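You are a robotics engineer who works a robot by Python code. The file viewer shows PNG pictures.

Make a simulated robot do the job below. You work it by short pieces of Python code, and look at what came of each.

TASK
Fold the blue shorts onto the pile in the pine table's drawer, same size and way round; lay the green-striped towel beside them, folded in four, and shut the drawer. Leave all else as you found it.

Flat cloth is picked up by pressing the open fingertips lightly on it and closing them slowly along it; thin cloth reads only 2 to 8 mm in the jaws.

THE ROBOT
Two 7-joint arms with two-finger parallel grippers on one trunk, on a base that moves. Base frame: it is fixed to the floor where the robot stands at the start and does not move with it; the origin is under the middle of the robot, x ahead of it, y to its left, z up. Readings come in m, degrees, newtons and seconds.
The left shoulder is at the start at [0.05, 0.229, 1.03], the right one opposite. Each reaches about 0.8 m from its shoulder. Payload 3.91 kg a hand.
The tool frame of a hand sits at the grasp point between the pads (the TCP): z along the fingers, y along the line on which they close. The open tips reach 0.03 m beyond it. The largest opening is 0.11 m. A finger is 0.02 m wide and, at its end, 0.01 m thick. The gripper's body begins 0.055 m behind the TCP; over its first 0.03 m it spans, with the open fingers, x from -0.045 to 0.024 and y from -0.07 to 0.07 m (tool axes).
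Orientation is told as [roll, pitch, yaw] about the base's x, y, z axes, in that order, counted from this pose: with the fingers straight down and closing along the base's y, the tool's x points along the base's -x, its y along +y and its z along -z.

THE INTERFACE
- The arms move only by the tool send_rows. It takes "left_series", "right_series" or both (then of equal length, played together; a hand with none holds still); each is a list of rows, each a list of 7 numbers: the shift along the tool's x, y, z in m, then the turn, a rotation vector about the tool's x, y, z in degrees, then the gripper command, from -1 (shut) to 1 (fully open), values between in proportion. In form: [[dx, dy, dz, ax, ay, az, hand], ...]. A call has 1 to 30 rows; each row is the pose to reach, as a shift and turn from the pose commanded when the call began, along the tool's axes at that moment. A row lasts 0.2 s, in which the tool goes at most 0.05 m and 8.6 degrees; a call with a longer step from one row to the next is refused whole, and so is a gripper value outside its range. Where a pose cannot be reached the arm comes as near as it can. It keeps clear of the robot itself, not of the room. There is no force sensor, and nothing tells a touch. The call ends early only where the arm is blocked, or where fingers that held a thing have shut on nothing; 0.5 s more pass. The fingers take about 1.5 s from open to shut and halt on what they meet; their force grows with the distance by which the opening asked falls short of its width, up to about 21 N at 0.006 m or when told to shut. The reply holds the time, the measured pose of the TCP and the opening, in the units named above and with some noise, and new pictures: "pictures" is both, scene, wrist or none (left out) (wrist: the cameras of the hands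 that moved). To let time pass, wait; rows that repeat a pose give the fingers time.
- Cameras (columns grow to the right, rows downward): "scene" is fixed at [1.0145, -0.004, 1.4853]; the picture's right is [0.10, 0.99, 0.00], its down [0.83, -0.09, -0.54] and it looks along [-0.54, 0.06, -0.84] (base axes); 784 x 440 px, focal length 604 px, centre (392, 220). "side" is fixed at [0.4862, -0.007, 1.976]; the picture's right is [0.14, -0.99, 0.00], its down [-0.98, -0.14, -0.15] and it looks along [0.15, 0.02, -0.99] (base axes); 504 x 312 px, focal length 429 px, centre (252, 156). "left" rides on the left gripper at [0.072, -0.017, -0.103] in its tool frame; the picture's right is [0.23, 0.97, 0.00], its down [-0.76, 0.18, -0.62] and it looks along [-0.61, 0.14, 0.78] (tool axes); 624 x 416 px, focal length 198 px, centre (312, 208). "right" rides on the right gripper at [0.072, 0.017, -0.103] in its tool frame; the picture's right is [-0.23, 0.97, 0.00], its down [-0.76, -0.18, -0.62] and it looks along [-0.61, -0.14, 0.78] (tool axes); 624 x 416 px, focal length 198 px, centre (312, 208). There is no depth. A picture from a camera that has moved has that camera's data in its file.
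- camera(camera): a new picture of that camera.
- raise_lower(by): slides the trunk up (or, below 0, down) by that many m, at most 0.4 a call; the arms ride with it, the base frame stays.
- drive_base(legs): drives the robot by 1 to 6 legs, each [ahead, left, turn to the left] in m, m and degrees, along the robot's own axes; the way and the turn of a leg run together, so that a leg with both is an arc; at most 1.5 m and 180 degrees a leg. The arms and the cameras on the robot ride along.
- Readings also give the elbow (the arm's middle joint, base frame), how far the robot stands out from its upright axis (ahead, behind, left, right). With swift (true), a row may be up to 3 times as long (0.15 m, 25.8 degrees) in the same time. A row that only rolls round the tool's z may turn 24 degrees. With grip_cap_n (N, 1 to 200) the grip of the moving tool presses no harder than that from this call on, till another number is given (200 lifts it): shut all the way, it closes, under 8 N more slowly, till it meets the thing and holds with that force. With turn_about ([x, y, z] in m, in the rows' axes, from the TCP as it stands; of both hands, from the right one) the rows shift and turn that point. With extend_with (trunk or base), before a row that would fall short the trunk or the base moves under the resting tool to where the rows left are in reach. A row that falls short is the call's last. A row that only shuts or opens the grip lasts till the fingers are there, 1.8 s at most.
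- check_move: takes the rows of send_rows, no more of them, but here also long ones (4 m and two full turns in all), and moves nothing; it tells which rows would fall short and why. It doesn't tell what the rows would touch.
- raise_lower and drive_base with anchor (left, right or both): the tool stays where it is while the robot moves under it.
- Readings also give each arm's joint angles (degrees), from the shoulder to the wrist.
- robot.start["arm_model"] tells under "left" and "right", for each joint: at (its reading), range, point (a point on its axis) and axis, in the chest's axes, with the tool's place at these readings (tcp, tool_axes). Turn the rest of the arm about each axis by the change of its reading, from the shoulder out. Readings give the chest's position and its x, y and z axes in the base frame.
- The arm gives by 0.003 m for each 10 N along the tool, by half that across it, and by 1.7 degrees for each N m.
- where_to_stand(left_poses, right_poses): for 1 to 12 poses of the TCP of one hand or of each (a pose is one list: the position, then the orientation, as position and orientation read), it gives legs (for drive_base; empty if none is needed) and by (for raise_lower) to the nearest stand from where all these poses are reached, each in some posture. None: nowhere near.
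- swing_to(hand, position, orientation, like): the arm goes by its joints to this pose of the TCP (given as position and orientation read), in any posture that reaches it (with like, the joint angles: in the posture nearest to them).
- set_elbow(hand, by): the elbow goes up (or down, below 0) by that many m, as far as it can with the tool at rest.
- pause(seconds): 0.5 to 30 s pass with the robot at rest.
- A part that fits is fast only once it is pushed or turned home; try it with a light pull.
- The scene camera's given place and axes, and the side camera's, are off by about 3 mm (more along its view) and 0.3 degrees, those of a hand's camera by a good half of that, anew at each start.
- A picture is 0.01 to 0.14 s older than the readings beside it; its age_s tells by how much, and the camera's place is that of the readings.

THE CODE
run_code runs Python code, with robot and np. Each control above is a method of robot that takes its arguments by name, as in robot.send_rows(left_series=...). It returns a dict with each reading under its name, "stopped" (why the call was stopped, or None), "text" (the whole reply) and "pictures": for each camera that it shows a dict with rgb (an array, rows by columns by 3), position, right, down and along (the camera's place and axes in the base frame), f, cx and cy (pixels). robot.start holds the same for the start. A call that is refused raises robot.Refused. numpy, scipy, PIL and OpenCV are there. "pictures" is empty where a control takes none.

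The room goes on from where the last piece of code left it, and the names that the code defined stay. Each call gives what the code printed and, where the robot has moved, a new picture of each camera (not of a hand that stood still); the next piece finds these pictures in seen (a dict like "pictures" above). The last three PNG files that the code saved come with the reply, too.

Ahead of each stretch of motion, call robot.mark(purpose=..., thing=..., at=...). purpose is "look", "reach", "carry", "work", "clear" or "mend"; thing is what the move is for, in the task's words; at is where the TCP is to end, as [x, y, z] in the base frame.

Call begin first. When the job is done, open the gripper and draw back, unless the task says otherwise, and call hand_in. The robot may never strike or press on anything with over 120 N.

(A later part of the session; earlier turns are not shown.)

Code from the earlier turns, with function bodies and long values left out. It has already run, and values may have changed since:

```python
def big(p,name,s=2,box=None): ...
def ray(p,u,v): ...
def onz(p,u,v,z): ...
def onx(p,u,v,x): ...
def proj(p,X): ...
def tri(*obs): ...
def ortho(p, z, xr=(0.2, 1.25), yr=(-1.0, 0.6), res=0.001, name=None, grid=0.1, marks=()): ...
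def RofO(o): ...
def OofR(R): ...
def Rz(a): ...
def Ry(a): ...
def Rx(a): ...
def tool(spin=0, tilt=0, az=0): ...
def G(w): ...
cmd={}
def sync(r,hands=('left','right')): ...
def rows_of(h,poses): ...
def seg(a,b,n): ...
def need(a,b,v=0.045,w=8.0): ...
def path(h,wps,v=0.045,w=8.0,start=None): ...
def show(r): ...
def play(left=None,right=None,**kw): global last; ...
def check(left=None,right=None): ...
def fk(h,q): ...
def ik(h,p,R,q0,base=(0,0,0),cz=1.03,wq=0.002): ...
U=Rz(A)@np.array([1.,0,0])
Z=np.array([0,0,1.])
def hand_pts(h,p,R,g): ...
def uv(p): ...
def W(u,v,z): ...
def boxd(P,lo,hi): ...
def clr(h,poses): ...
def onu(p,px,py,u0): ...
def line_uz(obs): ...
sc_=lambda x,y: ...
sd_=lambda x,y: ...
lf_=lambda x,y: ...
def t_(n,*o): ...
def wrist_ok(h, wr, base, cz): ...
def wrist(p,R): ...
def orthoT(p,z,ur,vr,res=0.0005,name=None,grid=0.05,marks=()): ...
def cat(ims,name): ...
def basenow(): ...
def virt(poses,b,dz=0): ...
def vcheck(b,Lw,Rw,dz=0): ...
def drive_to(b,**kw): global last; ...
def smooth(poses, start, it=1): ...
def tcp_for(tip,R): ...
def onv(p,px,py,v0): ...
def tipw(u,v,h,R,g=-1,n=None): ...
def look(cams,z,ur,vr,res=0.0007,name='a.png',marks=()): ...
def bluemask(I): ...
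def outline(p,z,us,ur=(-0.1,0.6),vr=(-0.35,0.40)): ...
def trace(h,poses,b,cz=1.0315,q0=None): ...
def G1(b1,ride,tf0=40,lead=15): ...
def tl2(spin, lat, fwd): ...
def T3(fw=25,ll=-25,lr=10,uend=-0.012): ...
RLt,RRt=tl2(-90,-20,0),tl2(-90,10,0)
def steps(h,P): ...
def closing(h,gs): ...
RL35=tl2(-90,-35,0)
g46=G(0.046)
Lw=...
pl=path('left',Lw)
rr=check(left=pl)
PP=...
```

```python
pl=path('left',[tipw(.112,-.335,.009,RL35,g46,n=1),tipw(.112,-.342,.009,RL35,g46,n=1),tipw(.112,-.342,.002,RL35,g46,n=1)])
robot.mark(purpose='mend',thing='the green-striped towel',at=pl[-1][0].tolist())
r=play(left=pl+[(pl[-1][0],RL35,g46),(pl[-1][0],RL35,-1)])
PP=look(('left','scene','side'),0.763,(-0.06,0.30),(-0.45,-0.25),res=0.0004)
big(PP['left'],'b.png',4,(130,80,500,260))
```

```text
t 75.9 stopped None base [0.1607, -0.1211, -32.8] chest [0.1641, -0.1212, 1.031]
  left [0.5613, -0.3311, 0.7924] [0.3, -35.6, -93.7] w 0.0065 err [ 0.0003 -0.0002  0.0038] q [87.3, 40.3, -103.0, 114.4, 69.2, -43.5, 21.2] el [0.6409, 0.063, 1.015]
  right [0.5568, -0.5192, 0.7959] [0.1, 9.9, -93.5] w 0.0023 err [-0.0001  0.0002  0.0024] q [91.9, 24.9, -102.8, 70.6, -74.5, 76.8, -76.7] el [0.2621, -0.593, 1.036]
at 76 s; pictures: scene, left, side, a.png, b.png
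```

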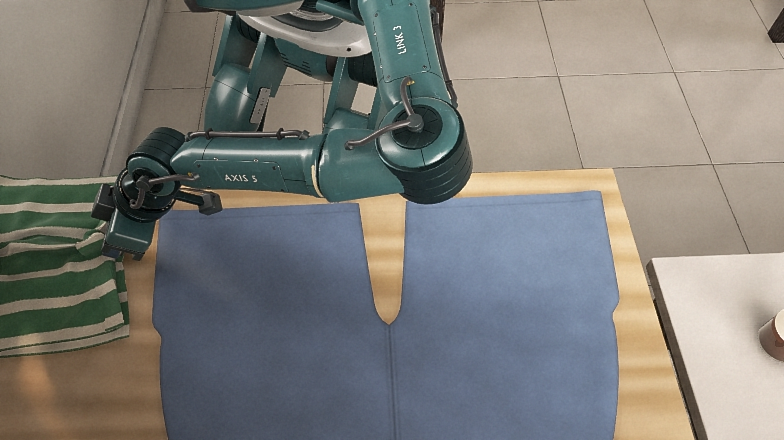

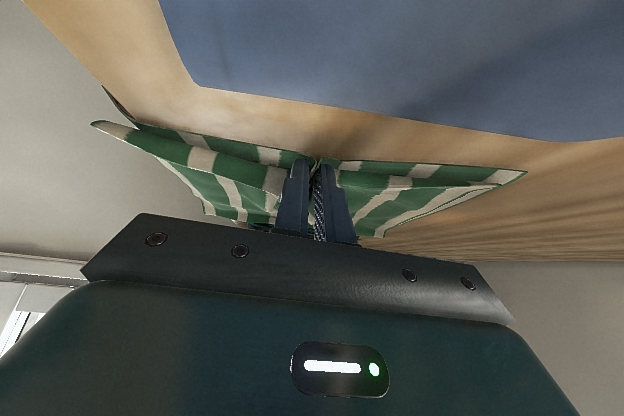

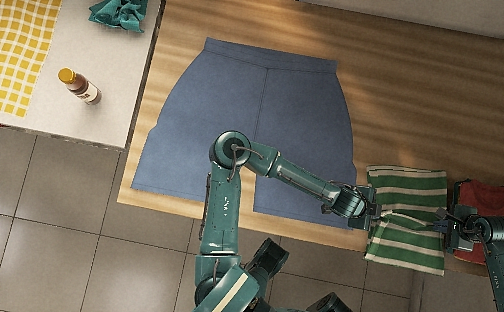

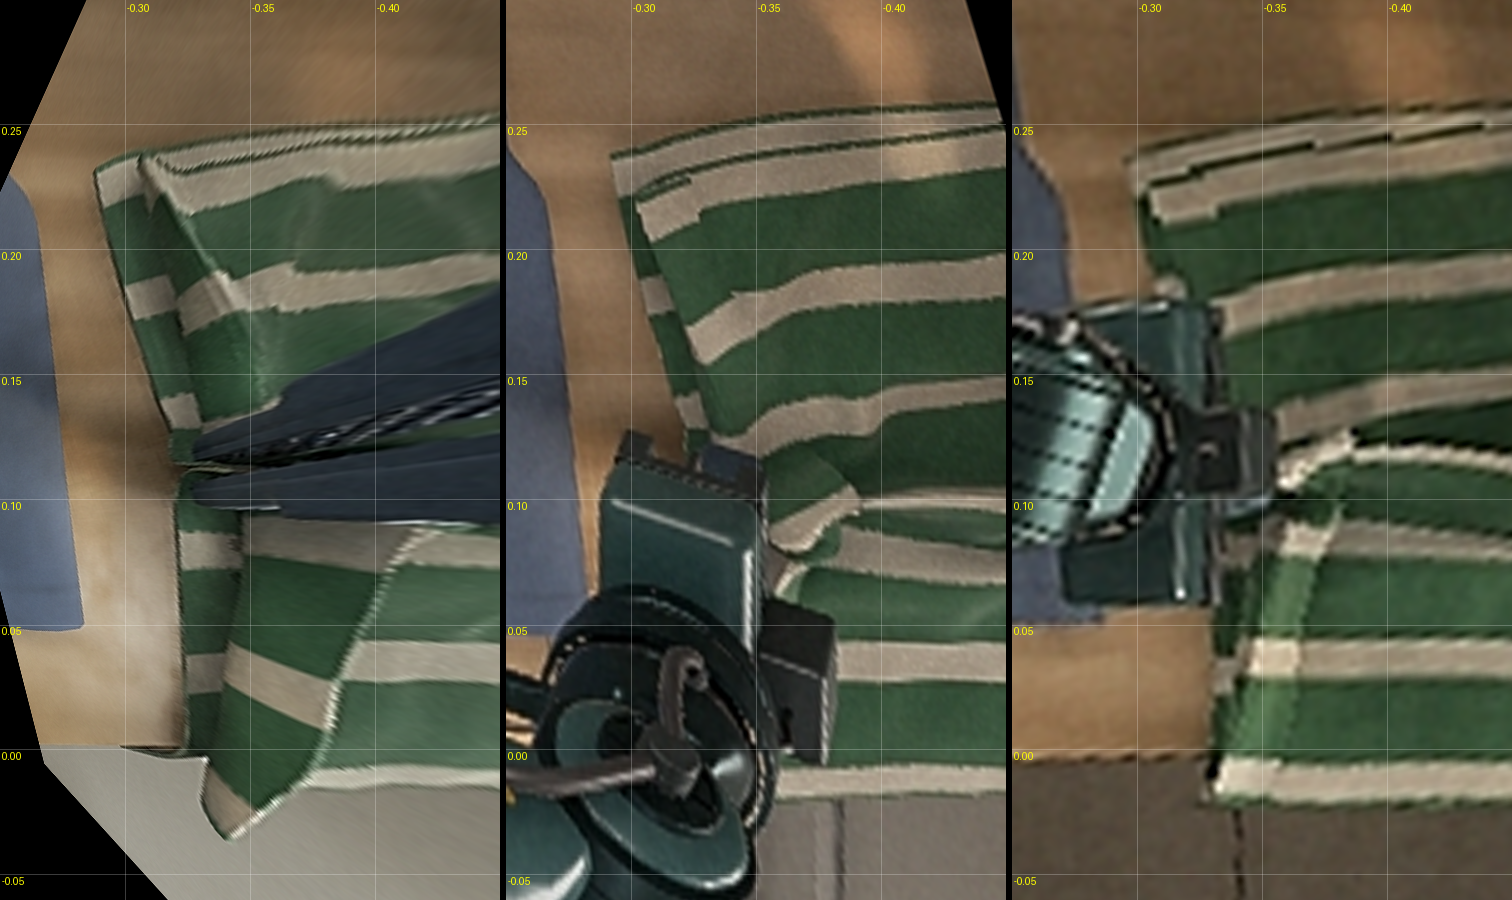

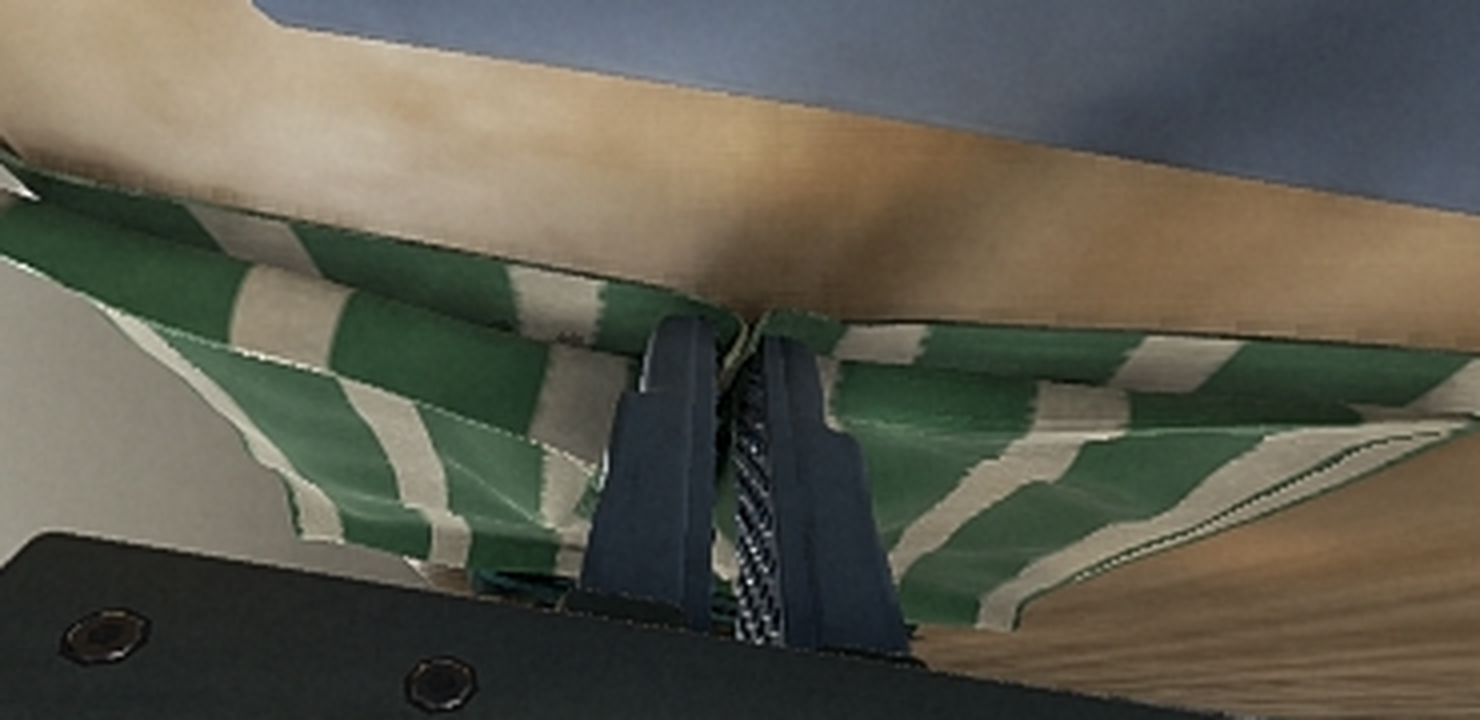

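```python
Lw=[tipw(.114,-.342,.02,RL35,n=1),tipw(.135,-.339,.10,tl2(-90,-28,0),n=3),tipw(.155,-.337,.165,tl2(-90,-25,3),n=3)]
Rw=[tipw(.120,-.508,.02,RRt,n=1),tipw(.137,-.508,.10,tl2(-90,12,0),n=3),tipw(.155,-.507,.165,tl2(-90,14,3),n=3)]
pl=path('left',Lw);pr=path('right',Rw)
rr=check(left=pl,right=pr)
if 'every row' in rr['text']:
    robot.mark(purpose='work',thing='the green-striped towel',at=pr[-1][0].tolist())
    r=play(left=pl,right=pr)
    PP={c:robot.camera(camera=c)['pictures'][c] for c in('scene','left','right','side')}
    big(PP['scene'],'a.png',4,(0,120,250,380)); big(PP['left'],'b.png',3,(130,0,500,260))
```

```text
every row is in reach
t 77.8 stopped None base [0.1607, -0.1211, -32.8] chest [0.1646, -0.1215, 1.0319]
  left [0.6031, -0.3331, 0.9539] [3.0, -25.0, -94.6] w 0.0036 err [ 0.0005 -0.0002 -0.0003] q [106.2, 36.3, -93.1, 103.5, 98.3, -68.7, 7.3] el [0.634, 0.0461, 1.1041]
  right [0.5914, -0.5223, 0.9558] [3.0, 14.1, -92.7] w 0.0023 err [ 0.0002  0.0002 -0.0003] q [103.9, 18.9, -95.7, 55.8, -64.8, 91.7, -82.1] el [0.2811, -0.568, 1.102]
at 80 s; pictures: scene, right, left, side, a.png, b.png
```

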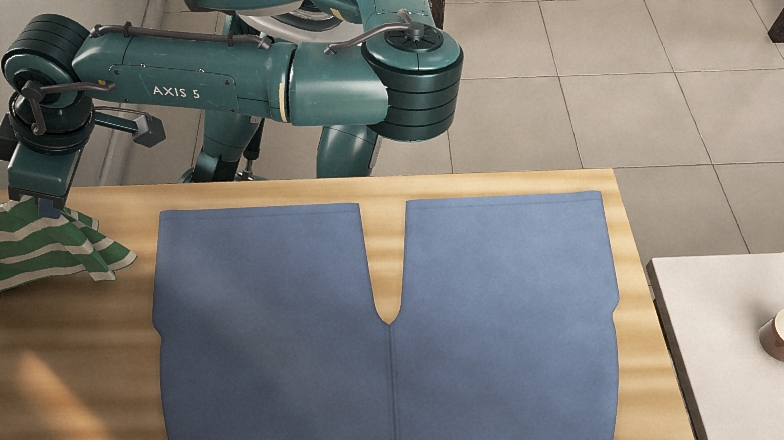

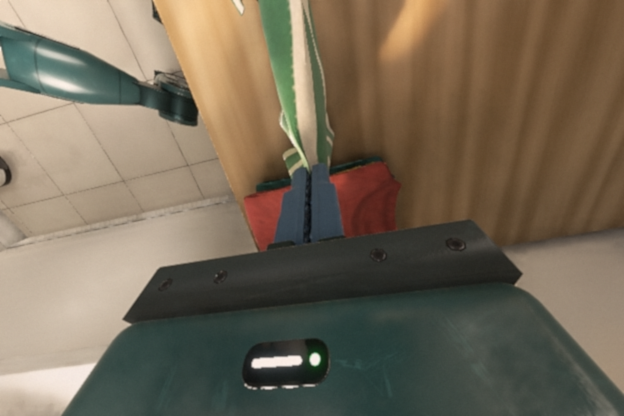

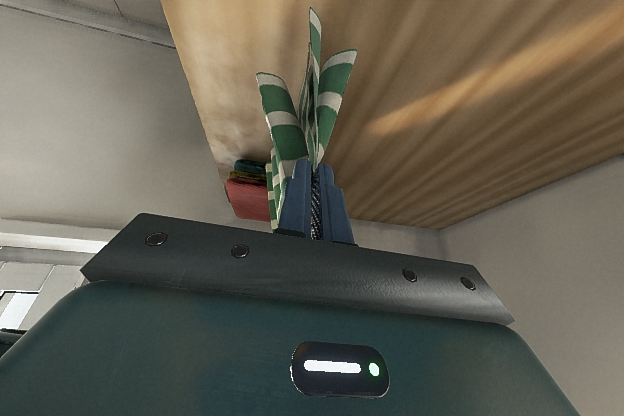

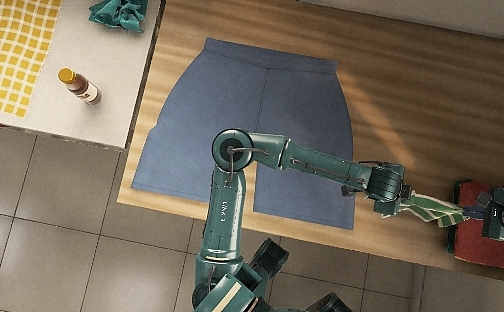

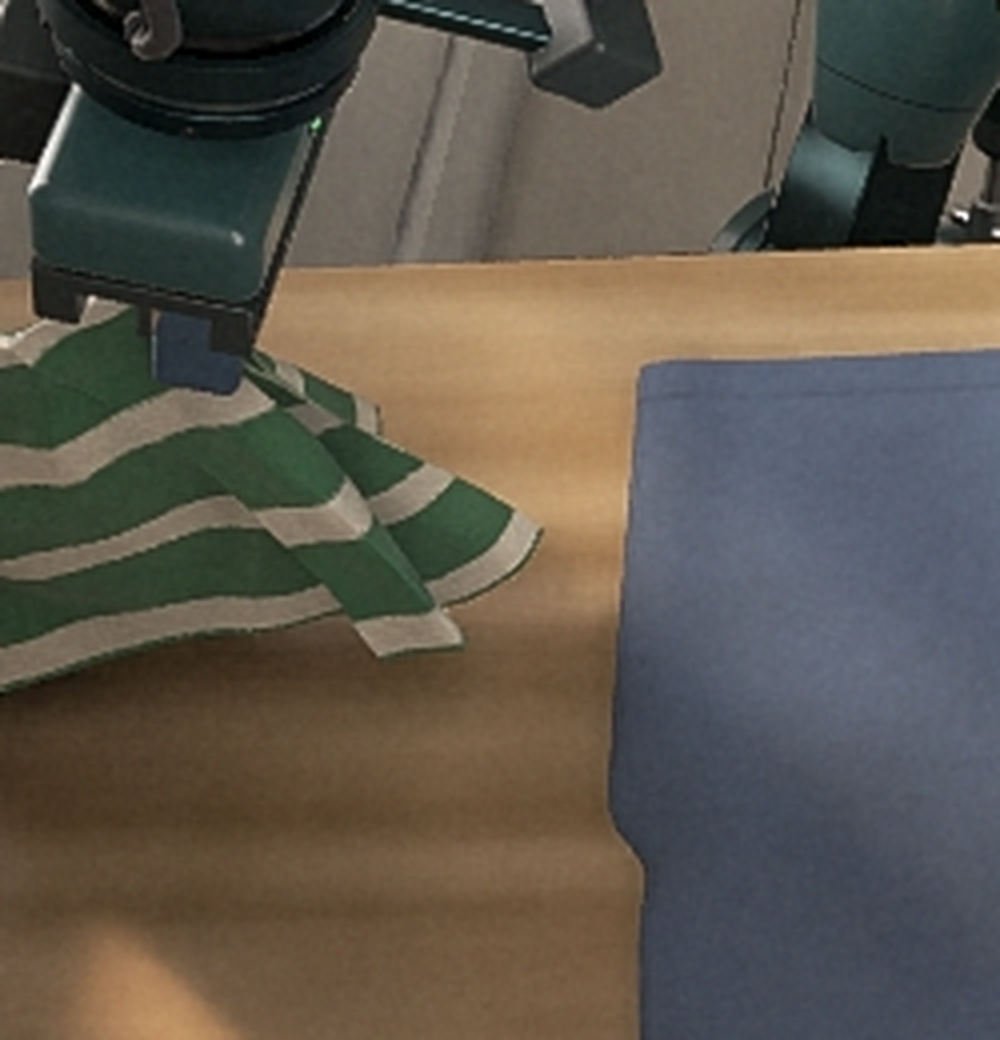

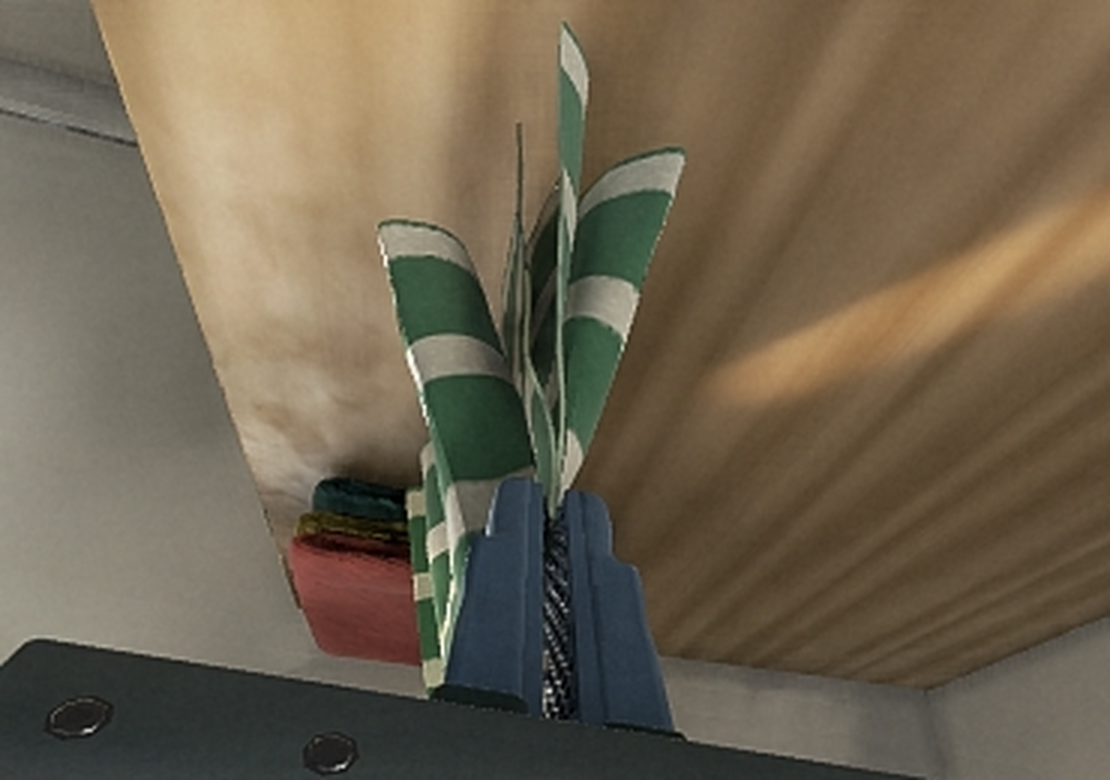

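```python
Lw=[tipw(.125,-.335,.135,tl2(-90,-25,12),n=2),tipw(.05,-.333,.055,tl2(-90,-25,28),n=4),tipw(.015,-.332,.024,tl2(-90,-25,36),n=2),tipw(-.012,-.332,.012,tl2(-90,-25,40),n=2)]
Rw=[tipw(.125,-.506,.135,tl2(-90,14,12),n=2),tipw(.05,-.505,.055,tl2(-90,14,28),n=4),tipw(.015,-.504,.024,tl2(-90,14,36),n=2),tipw(-.012,-.504,.012,tl2(-90,14,40),n=2)]
pl=path('left',Lw);pr=path('right',Rw); print(clr('left',pl),clr('right',pr))
rr=check(left=pl,right=pr)
if 'every row' in rr['text']:
    robot.mark(purpose='work',thing='the green-striped towel',at=pr[-1][0].tolist())
    r=play(left=pl,right=pr)
    PP=look(('side','scene','left'),0.766,(-0.1,0.22),(-0.6,-0.25),res=0.00065)
```

```text
[0.141 0.126 0.105 0.084 0.064 0.044 0.028 0.012 0.007 0.011] [0.143 0.128 0.107 0.086 0.066 0.045 0.029 0.013 0.008 0.013]
every row is in reach
t 82.7 stopped None base [0.1607, -0.1211, -32.8] chest [0.1647, -0.1214, 1.0321]
  left [0.4206, -0.3167, 0.795] [42.9, -18.9, -110.2] w 0.0036 err [0.0005 0.0003 0.0002] q [95.3, -1.6, -116.7, 130.3, 40.8, -97.0, 69.6] el [0.5751, -0.148, 1.0521]
  right [0.4068, -0.5079, 0.7962] [41.0, 10.8, -84.3] w 0.0023 err [-0.0007  0.0006 -0.0001] q [83.6, 73.3, -103.5, 127.6, -110.1, 33.9, -64.6] el [0.011, -0.6429, 1.0151]
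at 83 s; pictures: scene, right, left, side, a.png
```

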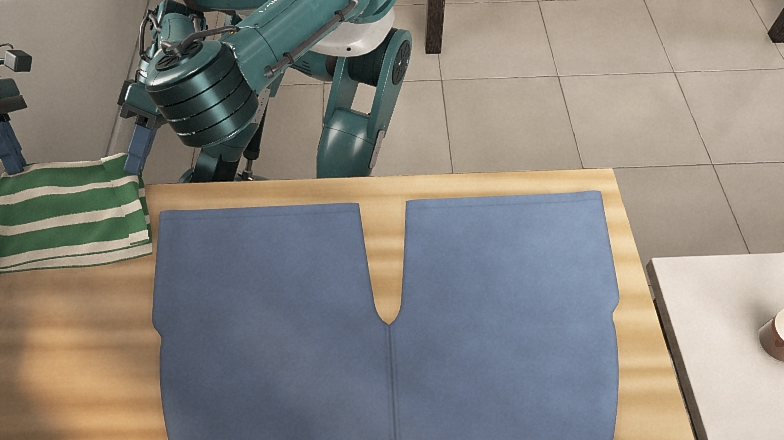

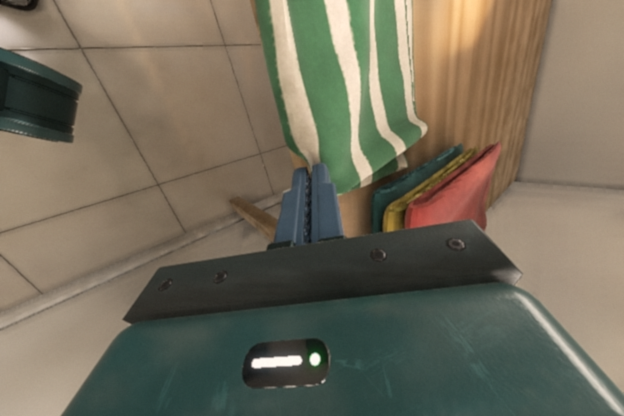

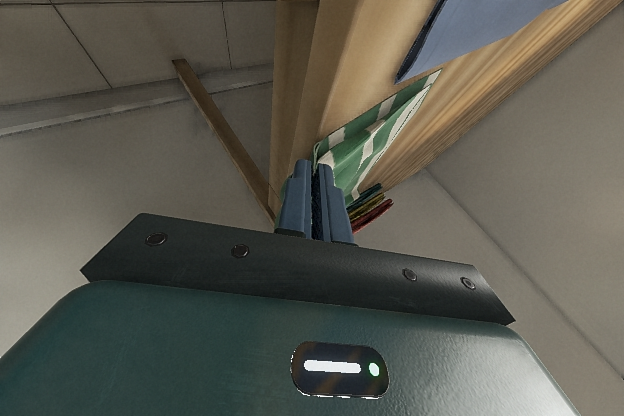

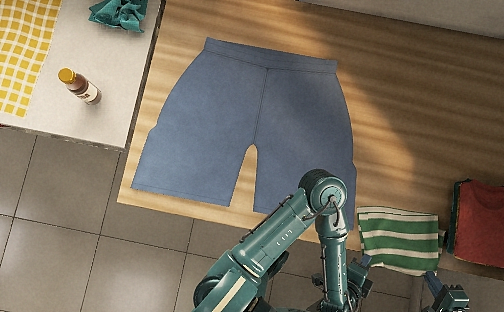

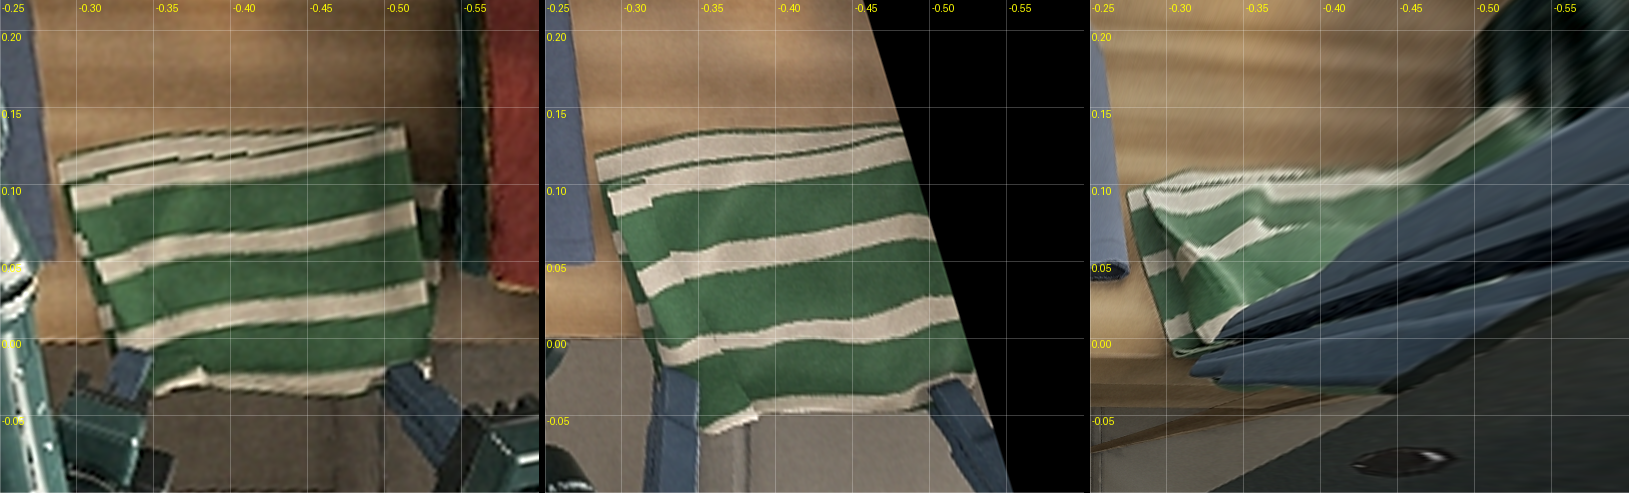

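```python
big(PP['side'],'a.png',10,(345,190,465,295)); rr_=robot.camera(camera='right')['pictures']['right']; big(rr_,'b.png',4.5,(240,0,520,250)); big(PP['left'],'c.png',6,(290,50,470,230))
```

```text
at 83 s; pictures: a.png, b.png, c.png
```

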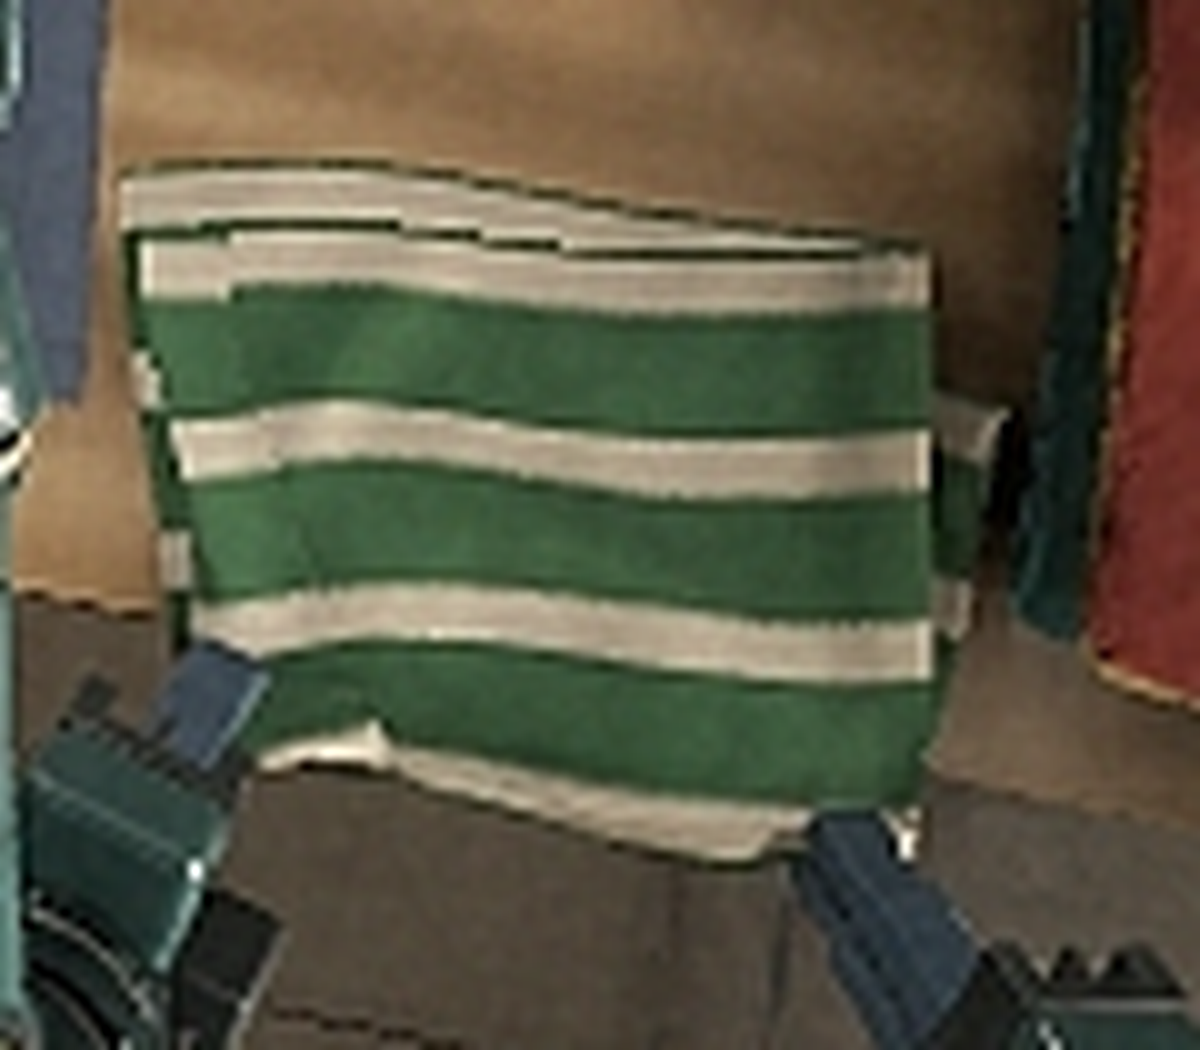

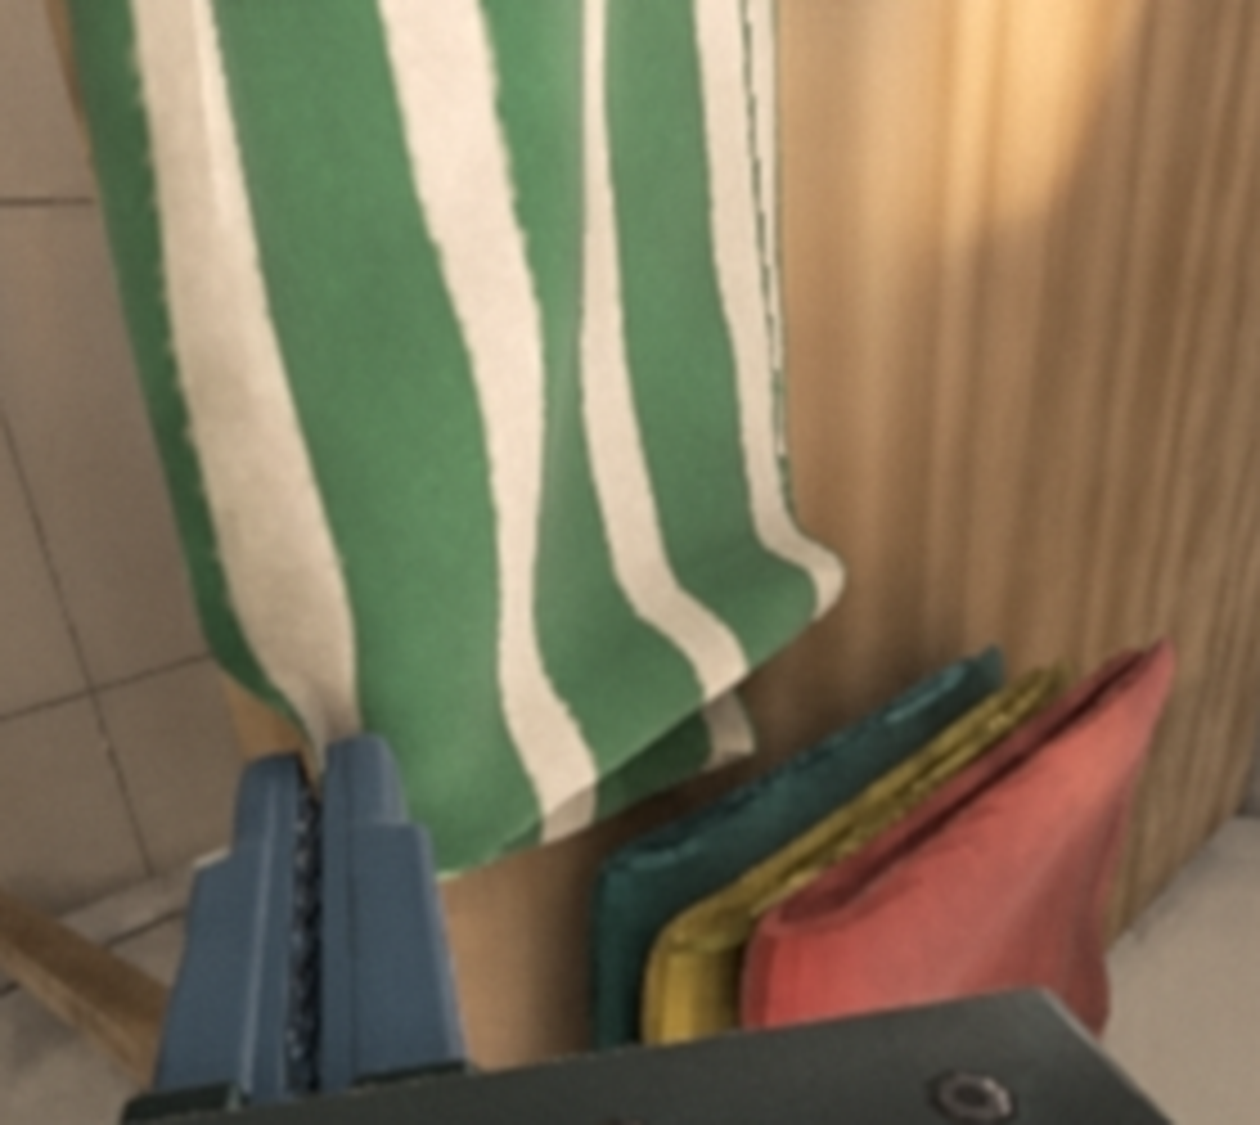

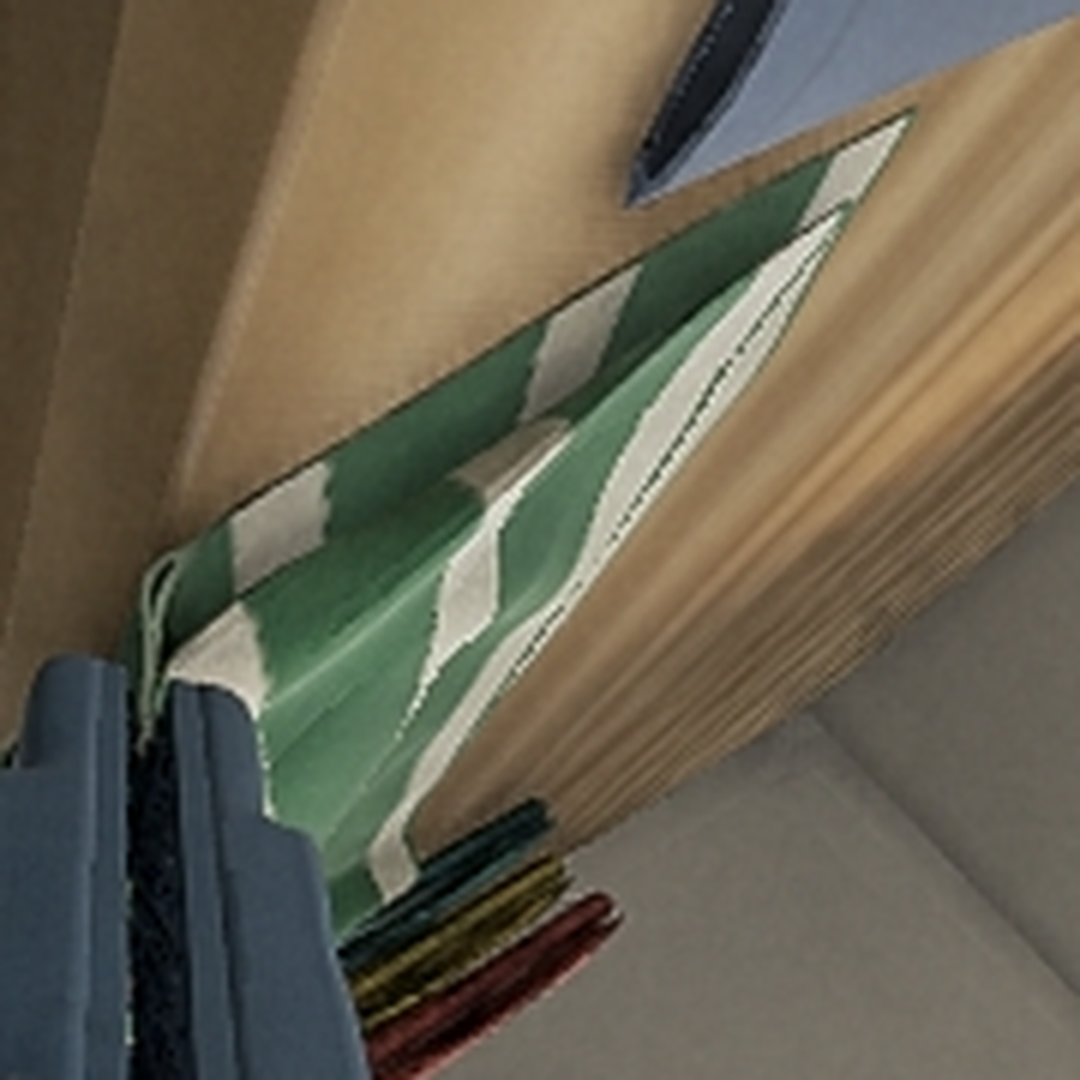

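```python
def both(vL,vR,spec):
    Lw=[tipw(u,vL+dv,h,tl2(-90,-25,f),n=n) for u,dv,h,f,n in spec]; Rw=[tipw(u,vR+dv,h,tl2(-90,14,f),n=n) for u,dv,h,f,n in spec]
    return path('left',Lw),path('right',Rw)
pl,pr=both(-.332,-.505,[(.02,0,.06,30,2),(.10,0,.14,16,3),(.20,0,.16,8,3),(.165,0,.115,14,2),(.09,0,.04,28,4),(.03,0,.016,36,3),(-.010,0,.011,38,2)])
print(steps('left',pl),steps('right',pr),clr('left',pl).min(),clr('right',pr).min())
rr=check(left=pl,right=pr)
if 'every row' in rr['text']:
    robot.mark(purpose='mend',thing='the green-striped towel',at=pr[-1][0].tolist())
    r=play(left=pl,right=pr)
    PP=look(('side','scene','left'),0.766,(-0.1,0.22),(-0.6,-0.25),res=0.00065)
    rr_=robot.camera(camera='right')['pictures']['right']; cat([big(rr_,'b.png',3.2,(240,0,520,250)),big(PP['left'],'b.png',4.4,(290,50,470,230))],'b.png')
```

```text
(np.float64(0.04), np.float64(5.0)) (np.float64(0.04), np.float64(5.0)) 0.001 0.003
every row is in reach
t 87.0 stopped None base [0.1607, -0.1211, -32.8] chest [0.1646, -0.1214, 1.0323]
  left [0.4232, -0.3169, 0.7942] [40.7, -19.7, -109.3] w 0.0036 err [ 0.0003  0.0003 -0.0002] q [90.0, 2.7, -113.1, 130.5, 37.9, -98.5, 64.3] el [0.5901, -0.13, 1.024]
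  right [0.4106, -0.5089, 0.7951] [38.6, 10.8, -84.8] w 0.0023 err [ 0.0004  0.0008 -0.0008] q [87.4, 71.3, -106.5, 126.4, -108.0, 35.7, -64.3] el [0.022, -0.646, 1.0211]
at 87 s; pictures: scene, right, side, a.png, b.png
```

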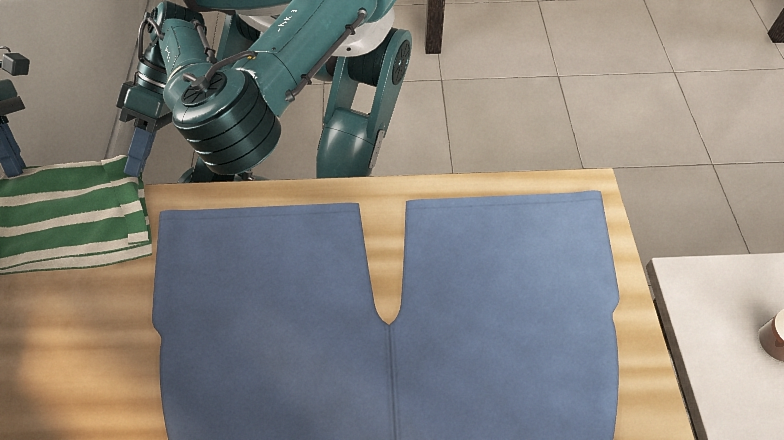

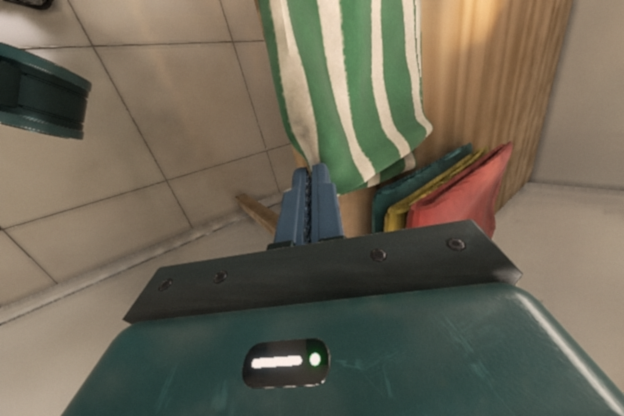

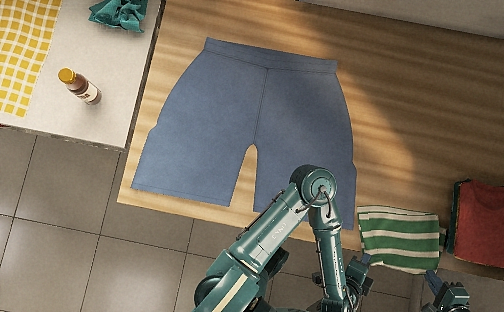

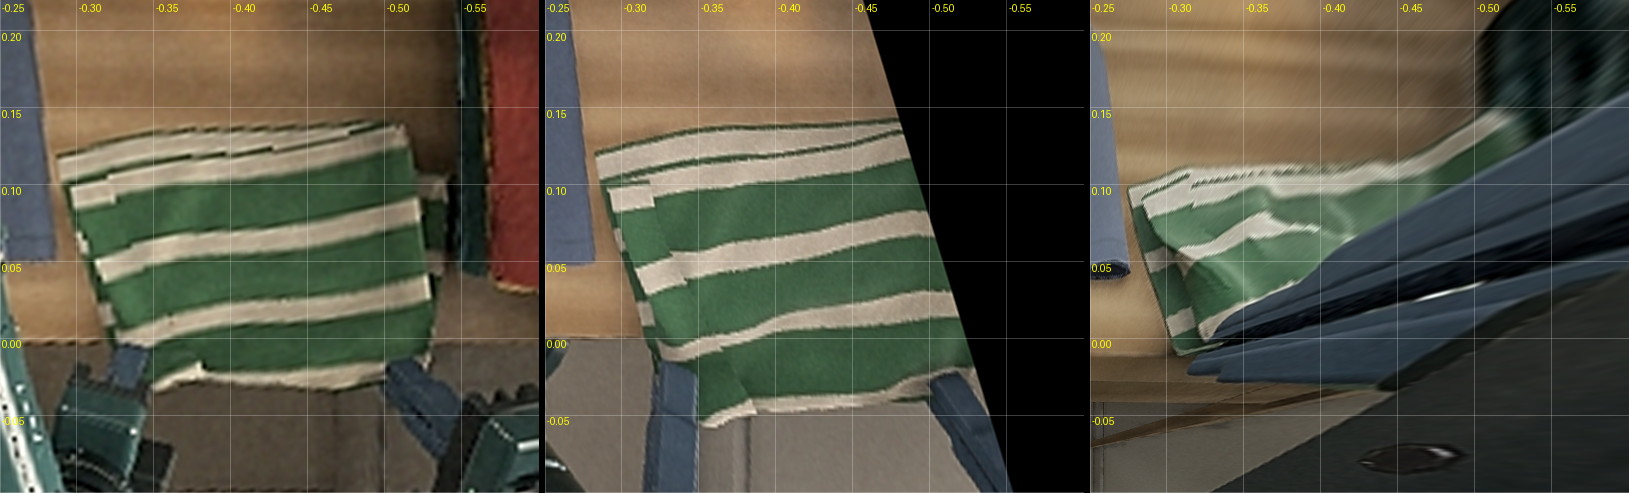

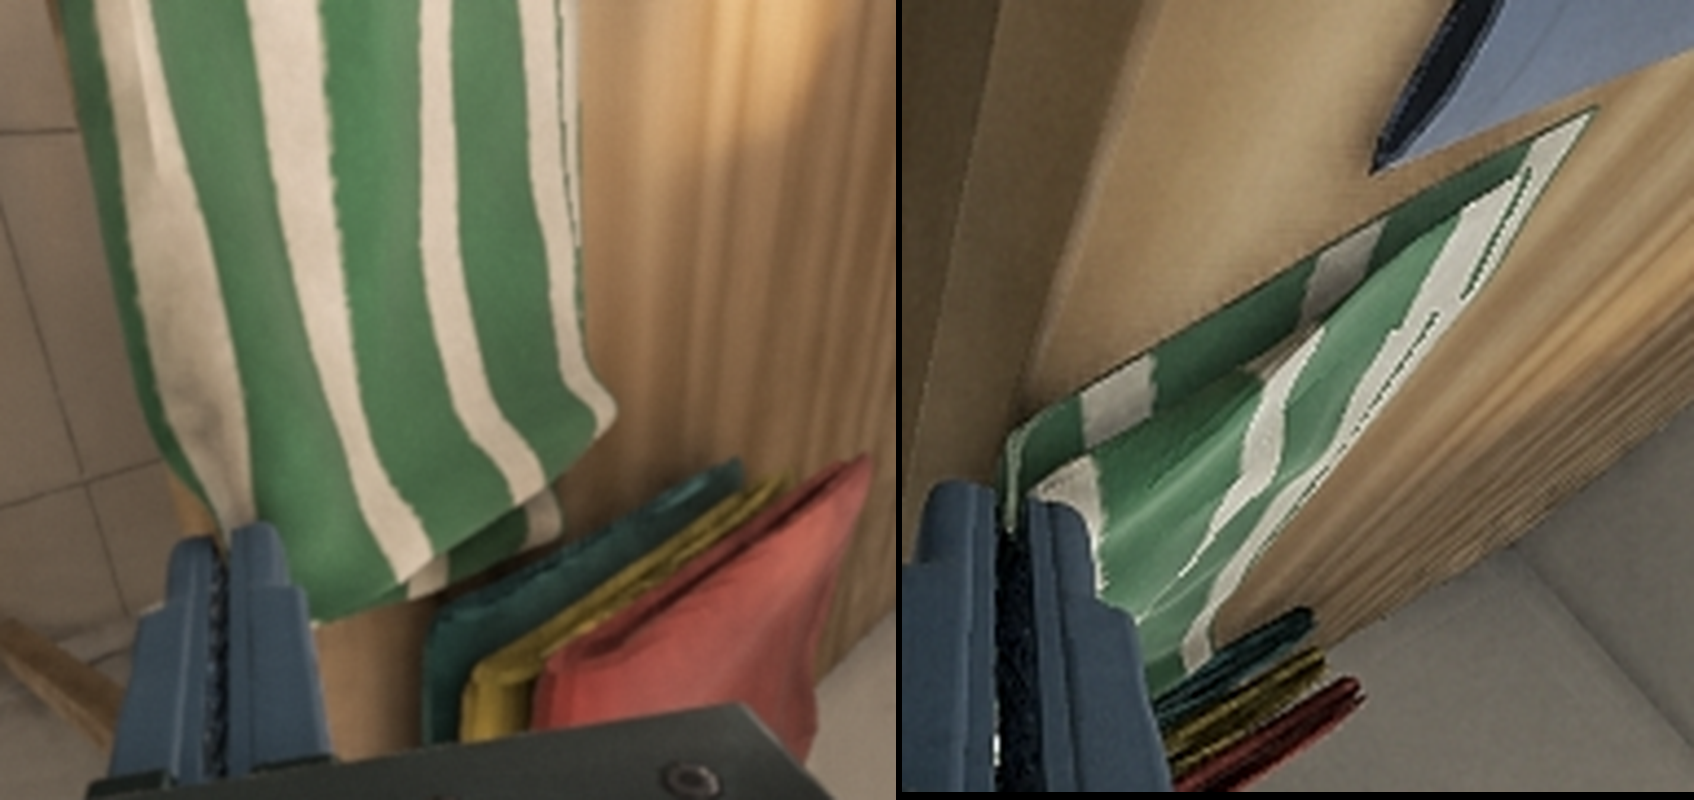

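```python
B2=(0.25,0.12,10)
far1,near1,far2,near2,B3=G1(B2,.24,lead=5)
g35=G(.035); g28=G(.028)
cl,cr=cmd['left'],cmd['right']
rel_l=[(cl[0],cl[1],g28),(cl[0]-cl[1][:,2]*.018-U*.008,cl[1],g28),(cl[0]-cl[1][:,2]*.04-U*.008+Z*.01,cl[1],g28)]
rel_r=[(cr[0],cr[1],g28),(cr[0]-cr[1][:,2]*.018-U*.008,cr[1],g28),(cr[0]-cr[1][:,2]*.04-U*.008+Z*.01,cr[1],g28)]
Lp=virt(near1[:1],B2)[0]; Rp=virt(far1[:1],B2)[0]
ml=seg(rel_l[-1],Lp,3)[0]; ml=(ml[0]*[1,1,0]+Z*.88,ml[1],g35,4); mr=seg(rel_r[-1],Rp,3)[0]; mr=(mr[0]*[1,1,0]+Z*.885,mr[1],g35,4)
pl=rel_l+smooth(path('left',[ml,(Lp[0],Lp[1],g35,7)],start=rel_l[-1]),rel_l[-1]); pr=rel_r+smooth(path('right',[mr,(Rp[0],Rp[1],g35,7)],start=rel_r[-1]),rel_r[-1])
print(steps('left',pl),steps('right',pr),clr('left',pl),clr('right',pr),Lp[0],Rp[0])
rr=check(left=pl,right=pr)
if 'every row' in rr['text']:
    robot.mark(purpose='clear',thing='the green-striped towel',at=pr[2][0].tolist())
    r=play(left=pl,right=pr)
    PP=look(('side','scene'),0.766,(-0.1,0.22),(-0.6,-0.25),res=0.0005)
```

```text
(np.float64(0.03), np.float64(6.7)) (np.float64(0.034), np.float64(6.4)) [0.013 0.03  0.058 0.061 0.065 0.072 0.078 0.081 0.084 0.088 0.093 0.097 0.102 0.107] [0.015 0.033 0.063 0.054 0.056 0.068 0.076 0.079 0.08  0.081 0.083 0.085 0.088 0.091] [ 0.5269 -0.1762  0.902 ] [ 0.7323 -0.558   0.885 ]
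left hand would fall short: row 3, 4 (row 3: the arm would meet the robot's body; short by 0.027 m and 0.0 degrees; another posture of the arm reaches the last pose; with extend_with the robot looks for a place from which the rows are in reach)
at 87 s; pictures: scene, side
```

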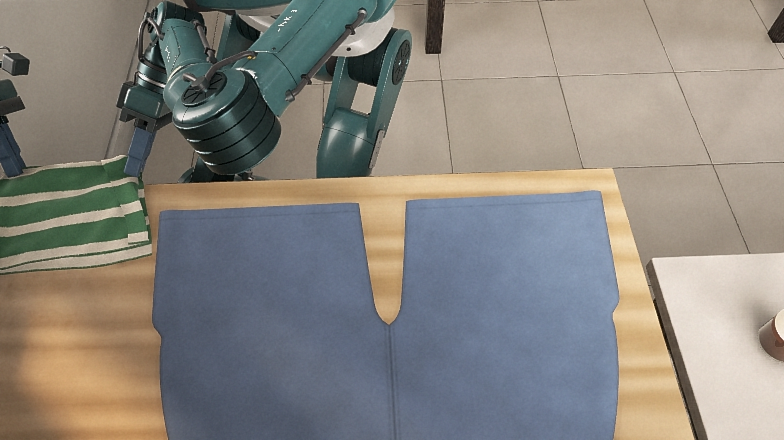

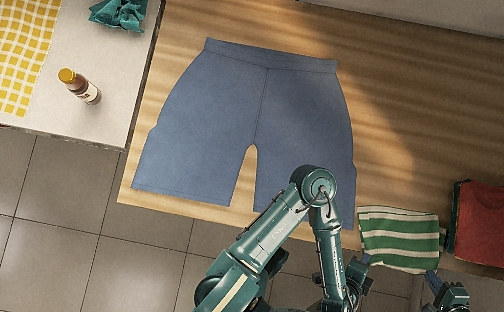

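```python
rel_l=[(cl[0],cl[1],g28),tipw(-.024,-.326,.026,tl2(-90,-24,31),g28),tipw(-.034,-.320,.048,tl2(-90,-22,24),g28)]
rel_r=[(cr[0],cr[1],g28),tipw(-.024,-.507,.026,tl2(-90,13,31),g28),tipw(-.034,-.509,.048,tl2(-90,12,24),g28)]
ml=seg(rel_l[-1],Lp,3)[0]; ml=(ml[0]*[1,1,0]+Z*.88,ml[1],g35,3); mr=seg(rel_r[-1],Rp,3)[0]; mr=(mr[0]*[1,1,0]+Z*.885,mr[1],g35,3)
pl=rel_l+smooth(path('left',[ml,(Lp[0],Lp[1],g35,6)],start=rel_l[-1]),rel_l[-1]); pr=rel_r+smooth(path('right',[mr,(Rp[0],Rp[1],g35,6)],start=rel_r[-1]),rel_r[-1])
print(steps('left',pl),steps('right',pr),clr('left',pl),clr('right',pr))
rr=check(left=pl,right=pr)
if 'every row' in rr['text']:
    robot.mark(purpose='clear',thing='the green-striped towel',at=pr[2][0].tolist())
    r=play(left=pl,right=pr)
    PP=look(('side','scene'),0.766,(-0.1,0.22),(-0.6,-0.25),res=0.0005)
```

```text
(np.float64(0.025), np.float64(7.3)) (np.float64(0.041), np.float64(7.3)) [0.013 0.029 0.051 0.061 0.07  0.079 0.084 0.087 0.092 0.097 0.102 0.107] [0.015 0.03  0.053 0.053 0.066 0.077 0.081 0.082 0.083 0.085 0.088 0.091]
every row is in reach
t 90.5 stopped None base [0.1607, -0.1211, -32.8] chest [0.1645, -0.1214, 1.0317]
  left [0.5275, -0.1761, 0.9017] [-0.3, 0.0, -46.3] w 0.0344 err [ 0.0006  0.0001 -0.0003] q [90.6, 47.3, -77.6, 128.8, 98.5, -99.4, 69.1] el [0.6369, 0.1002, 1.0379]
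  right [0.7319, -0.5574, 0.8842] [-0.1, -40.0, -46.3] w 0.0357 err [-0.0004  0.0006 -0.0008] q [96.9, 0.0, -108.3, 43.8, -108.3, 62.2, -113.8] el [0.3498, -0.494, 1.0629]
at 91 s; pictures: scene, right, left, side, a.png
```

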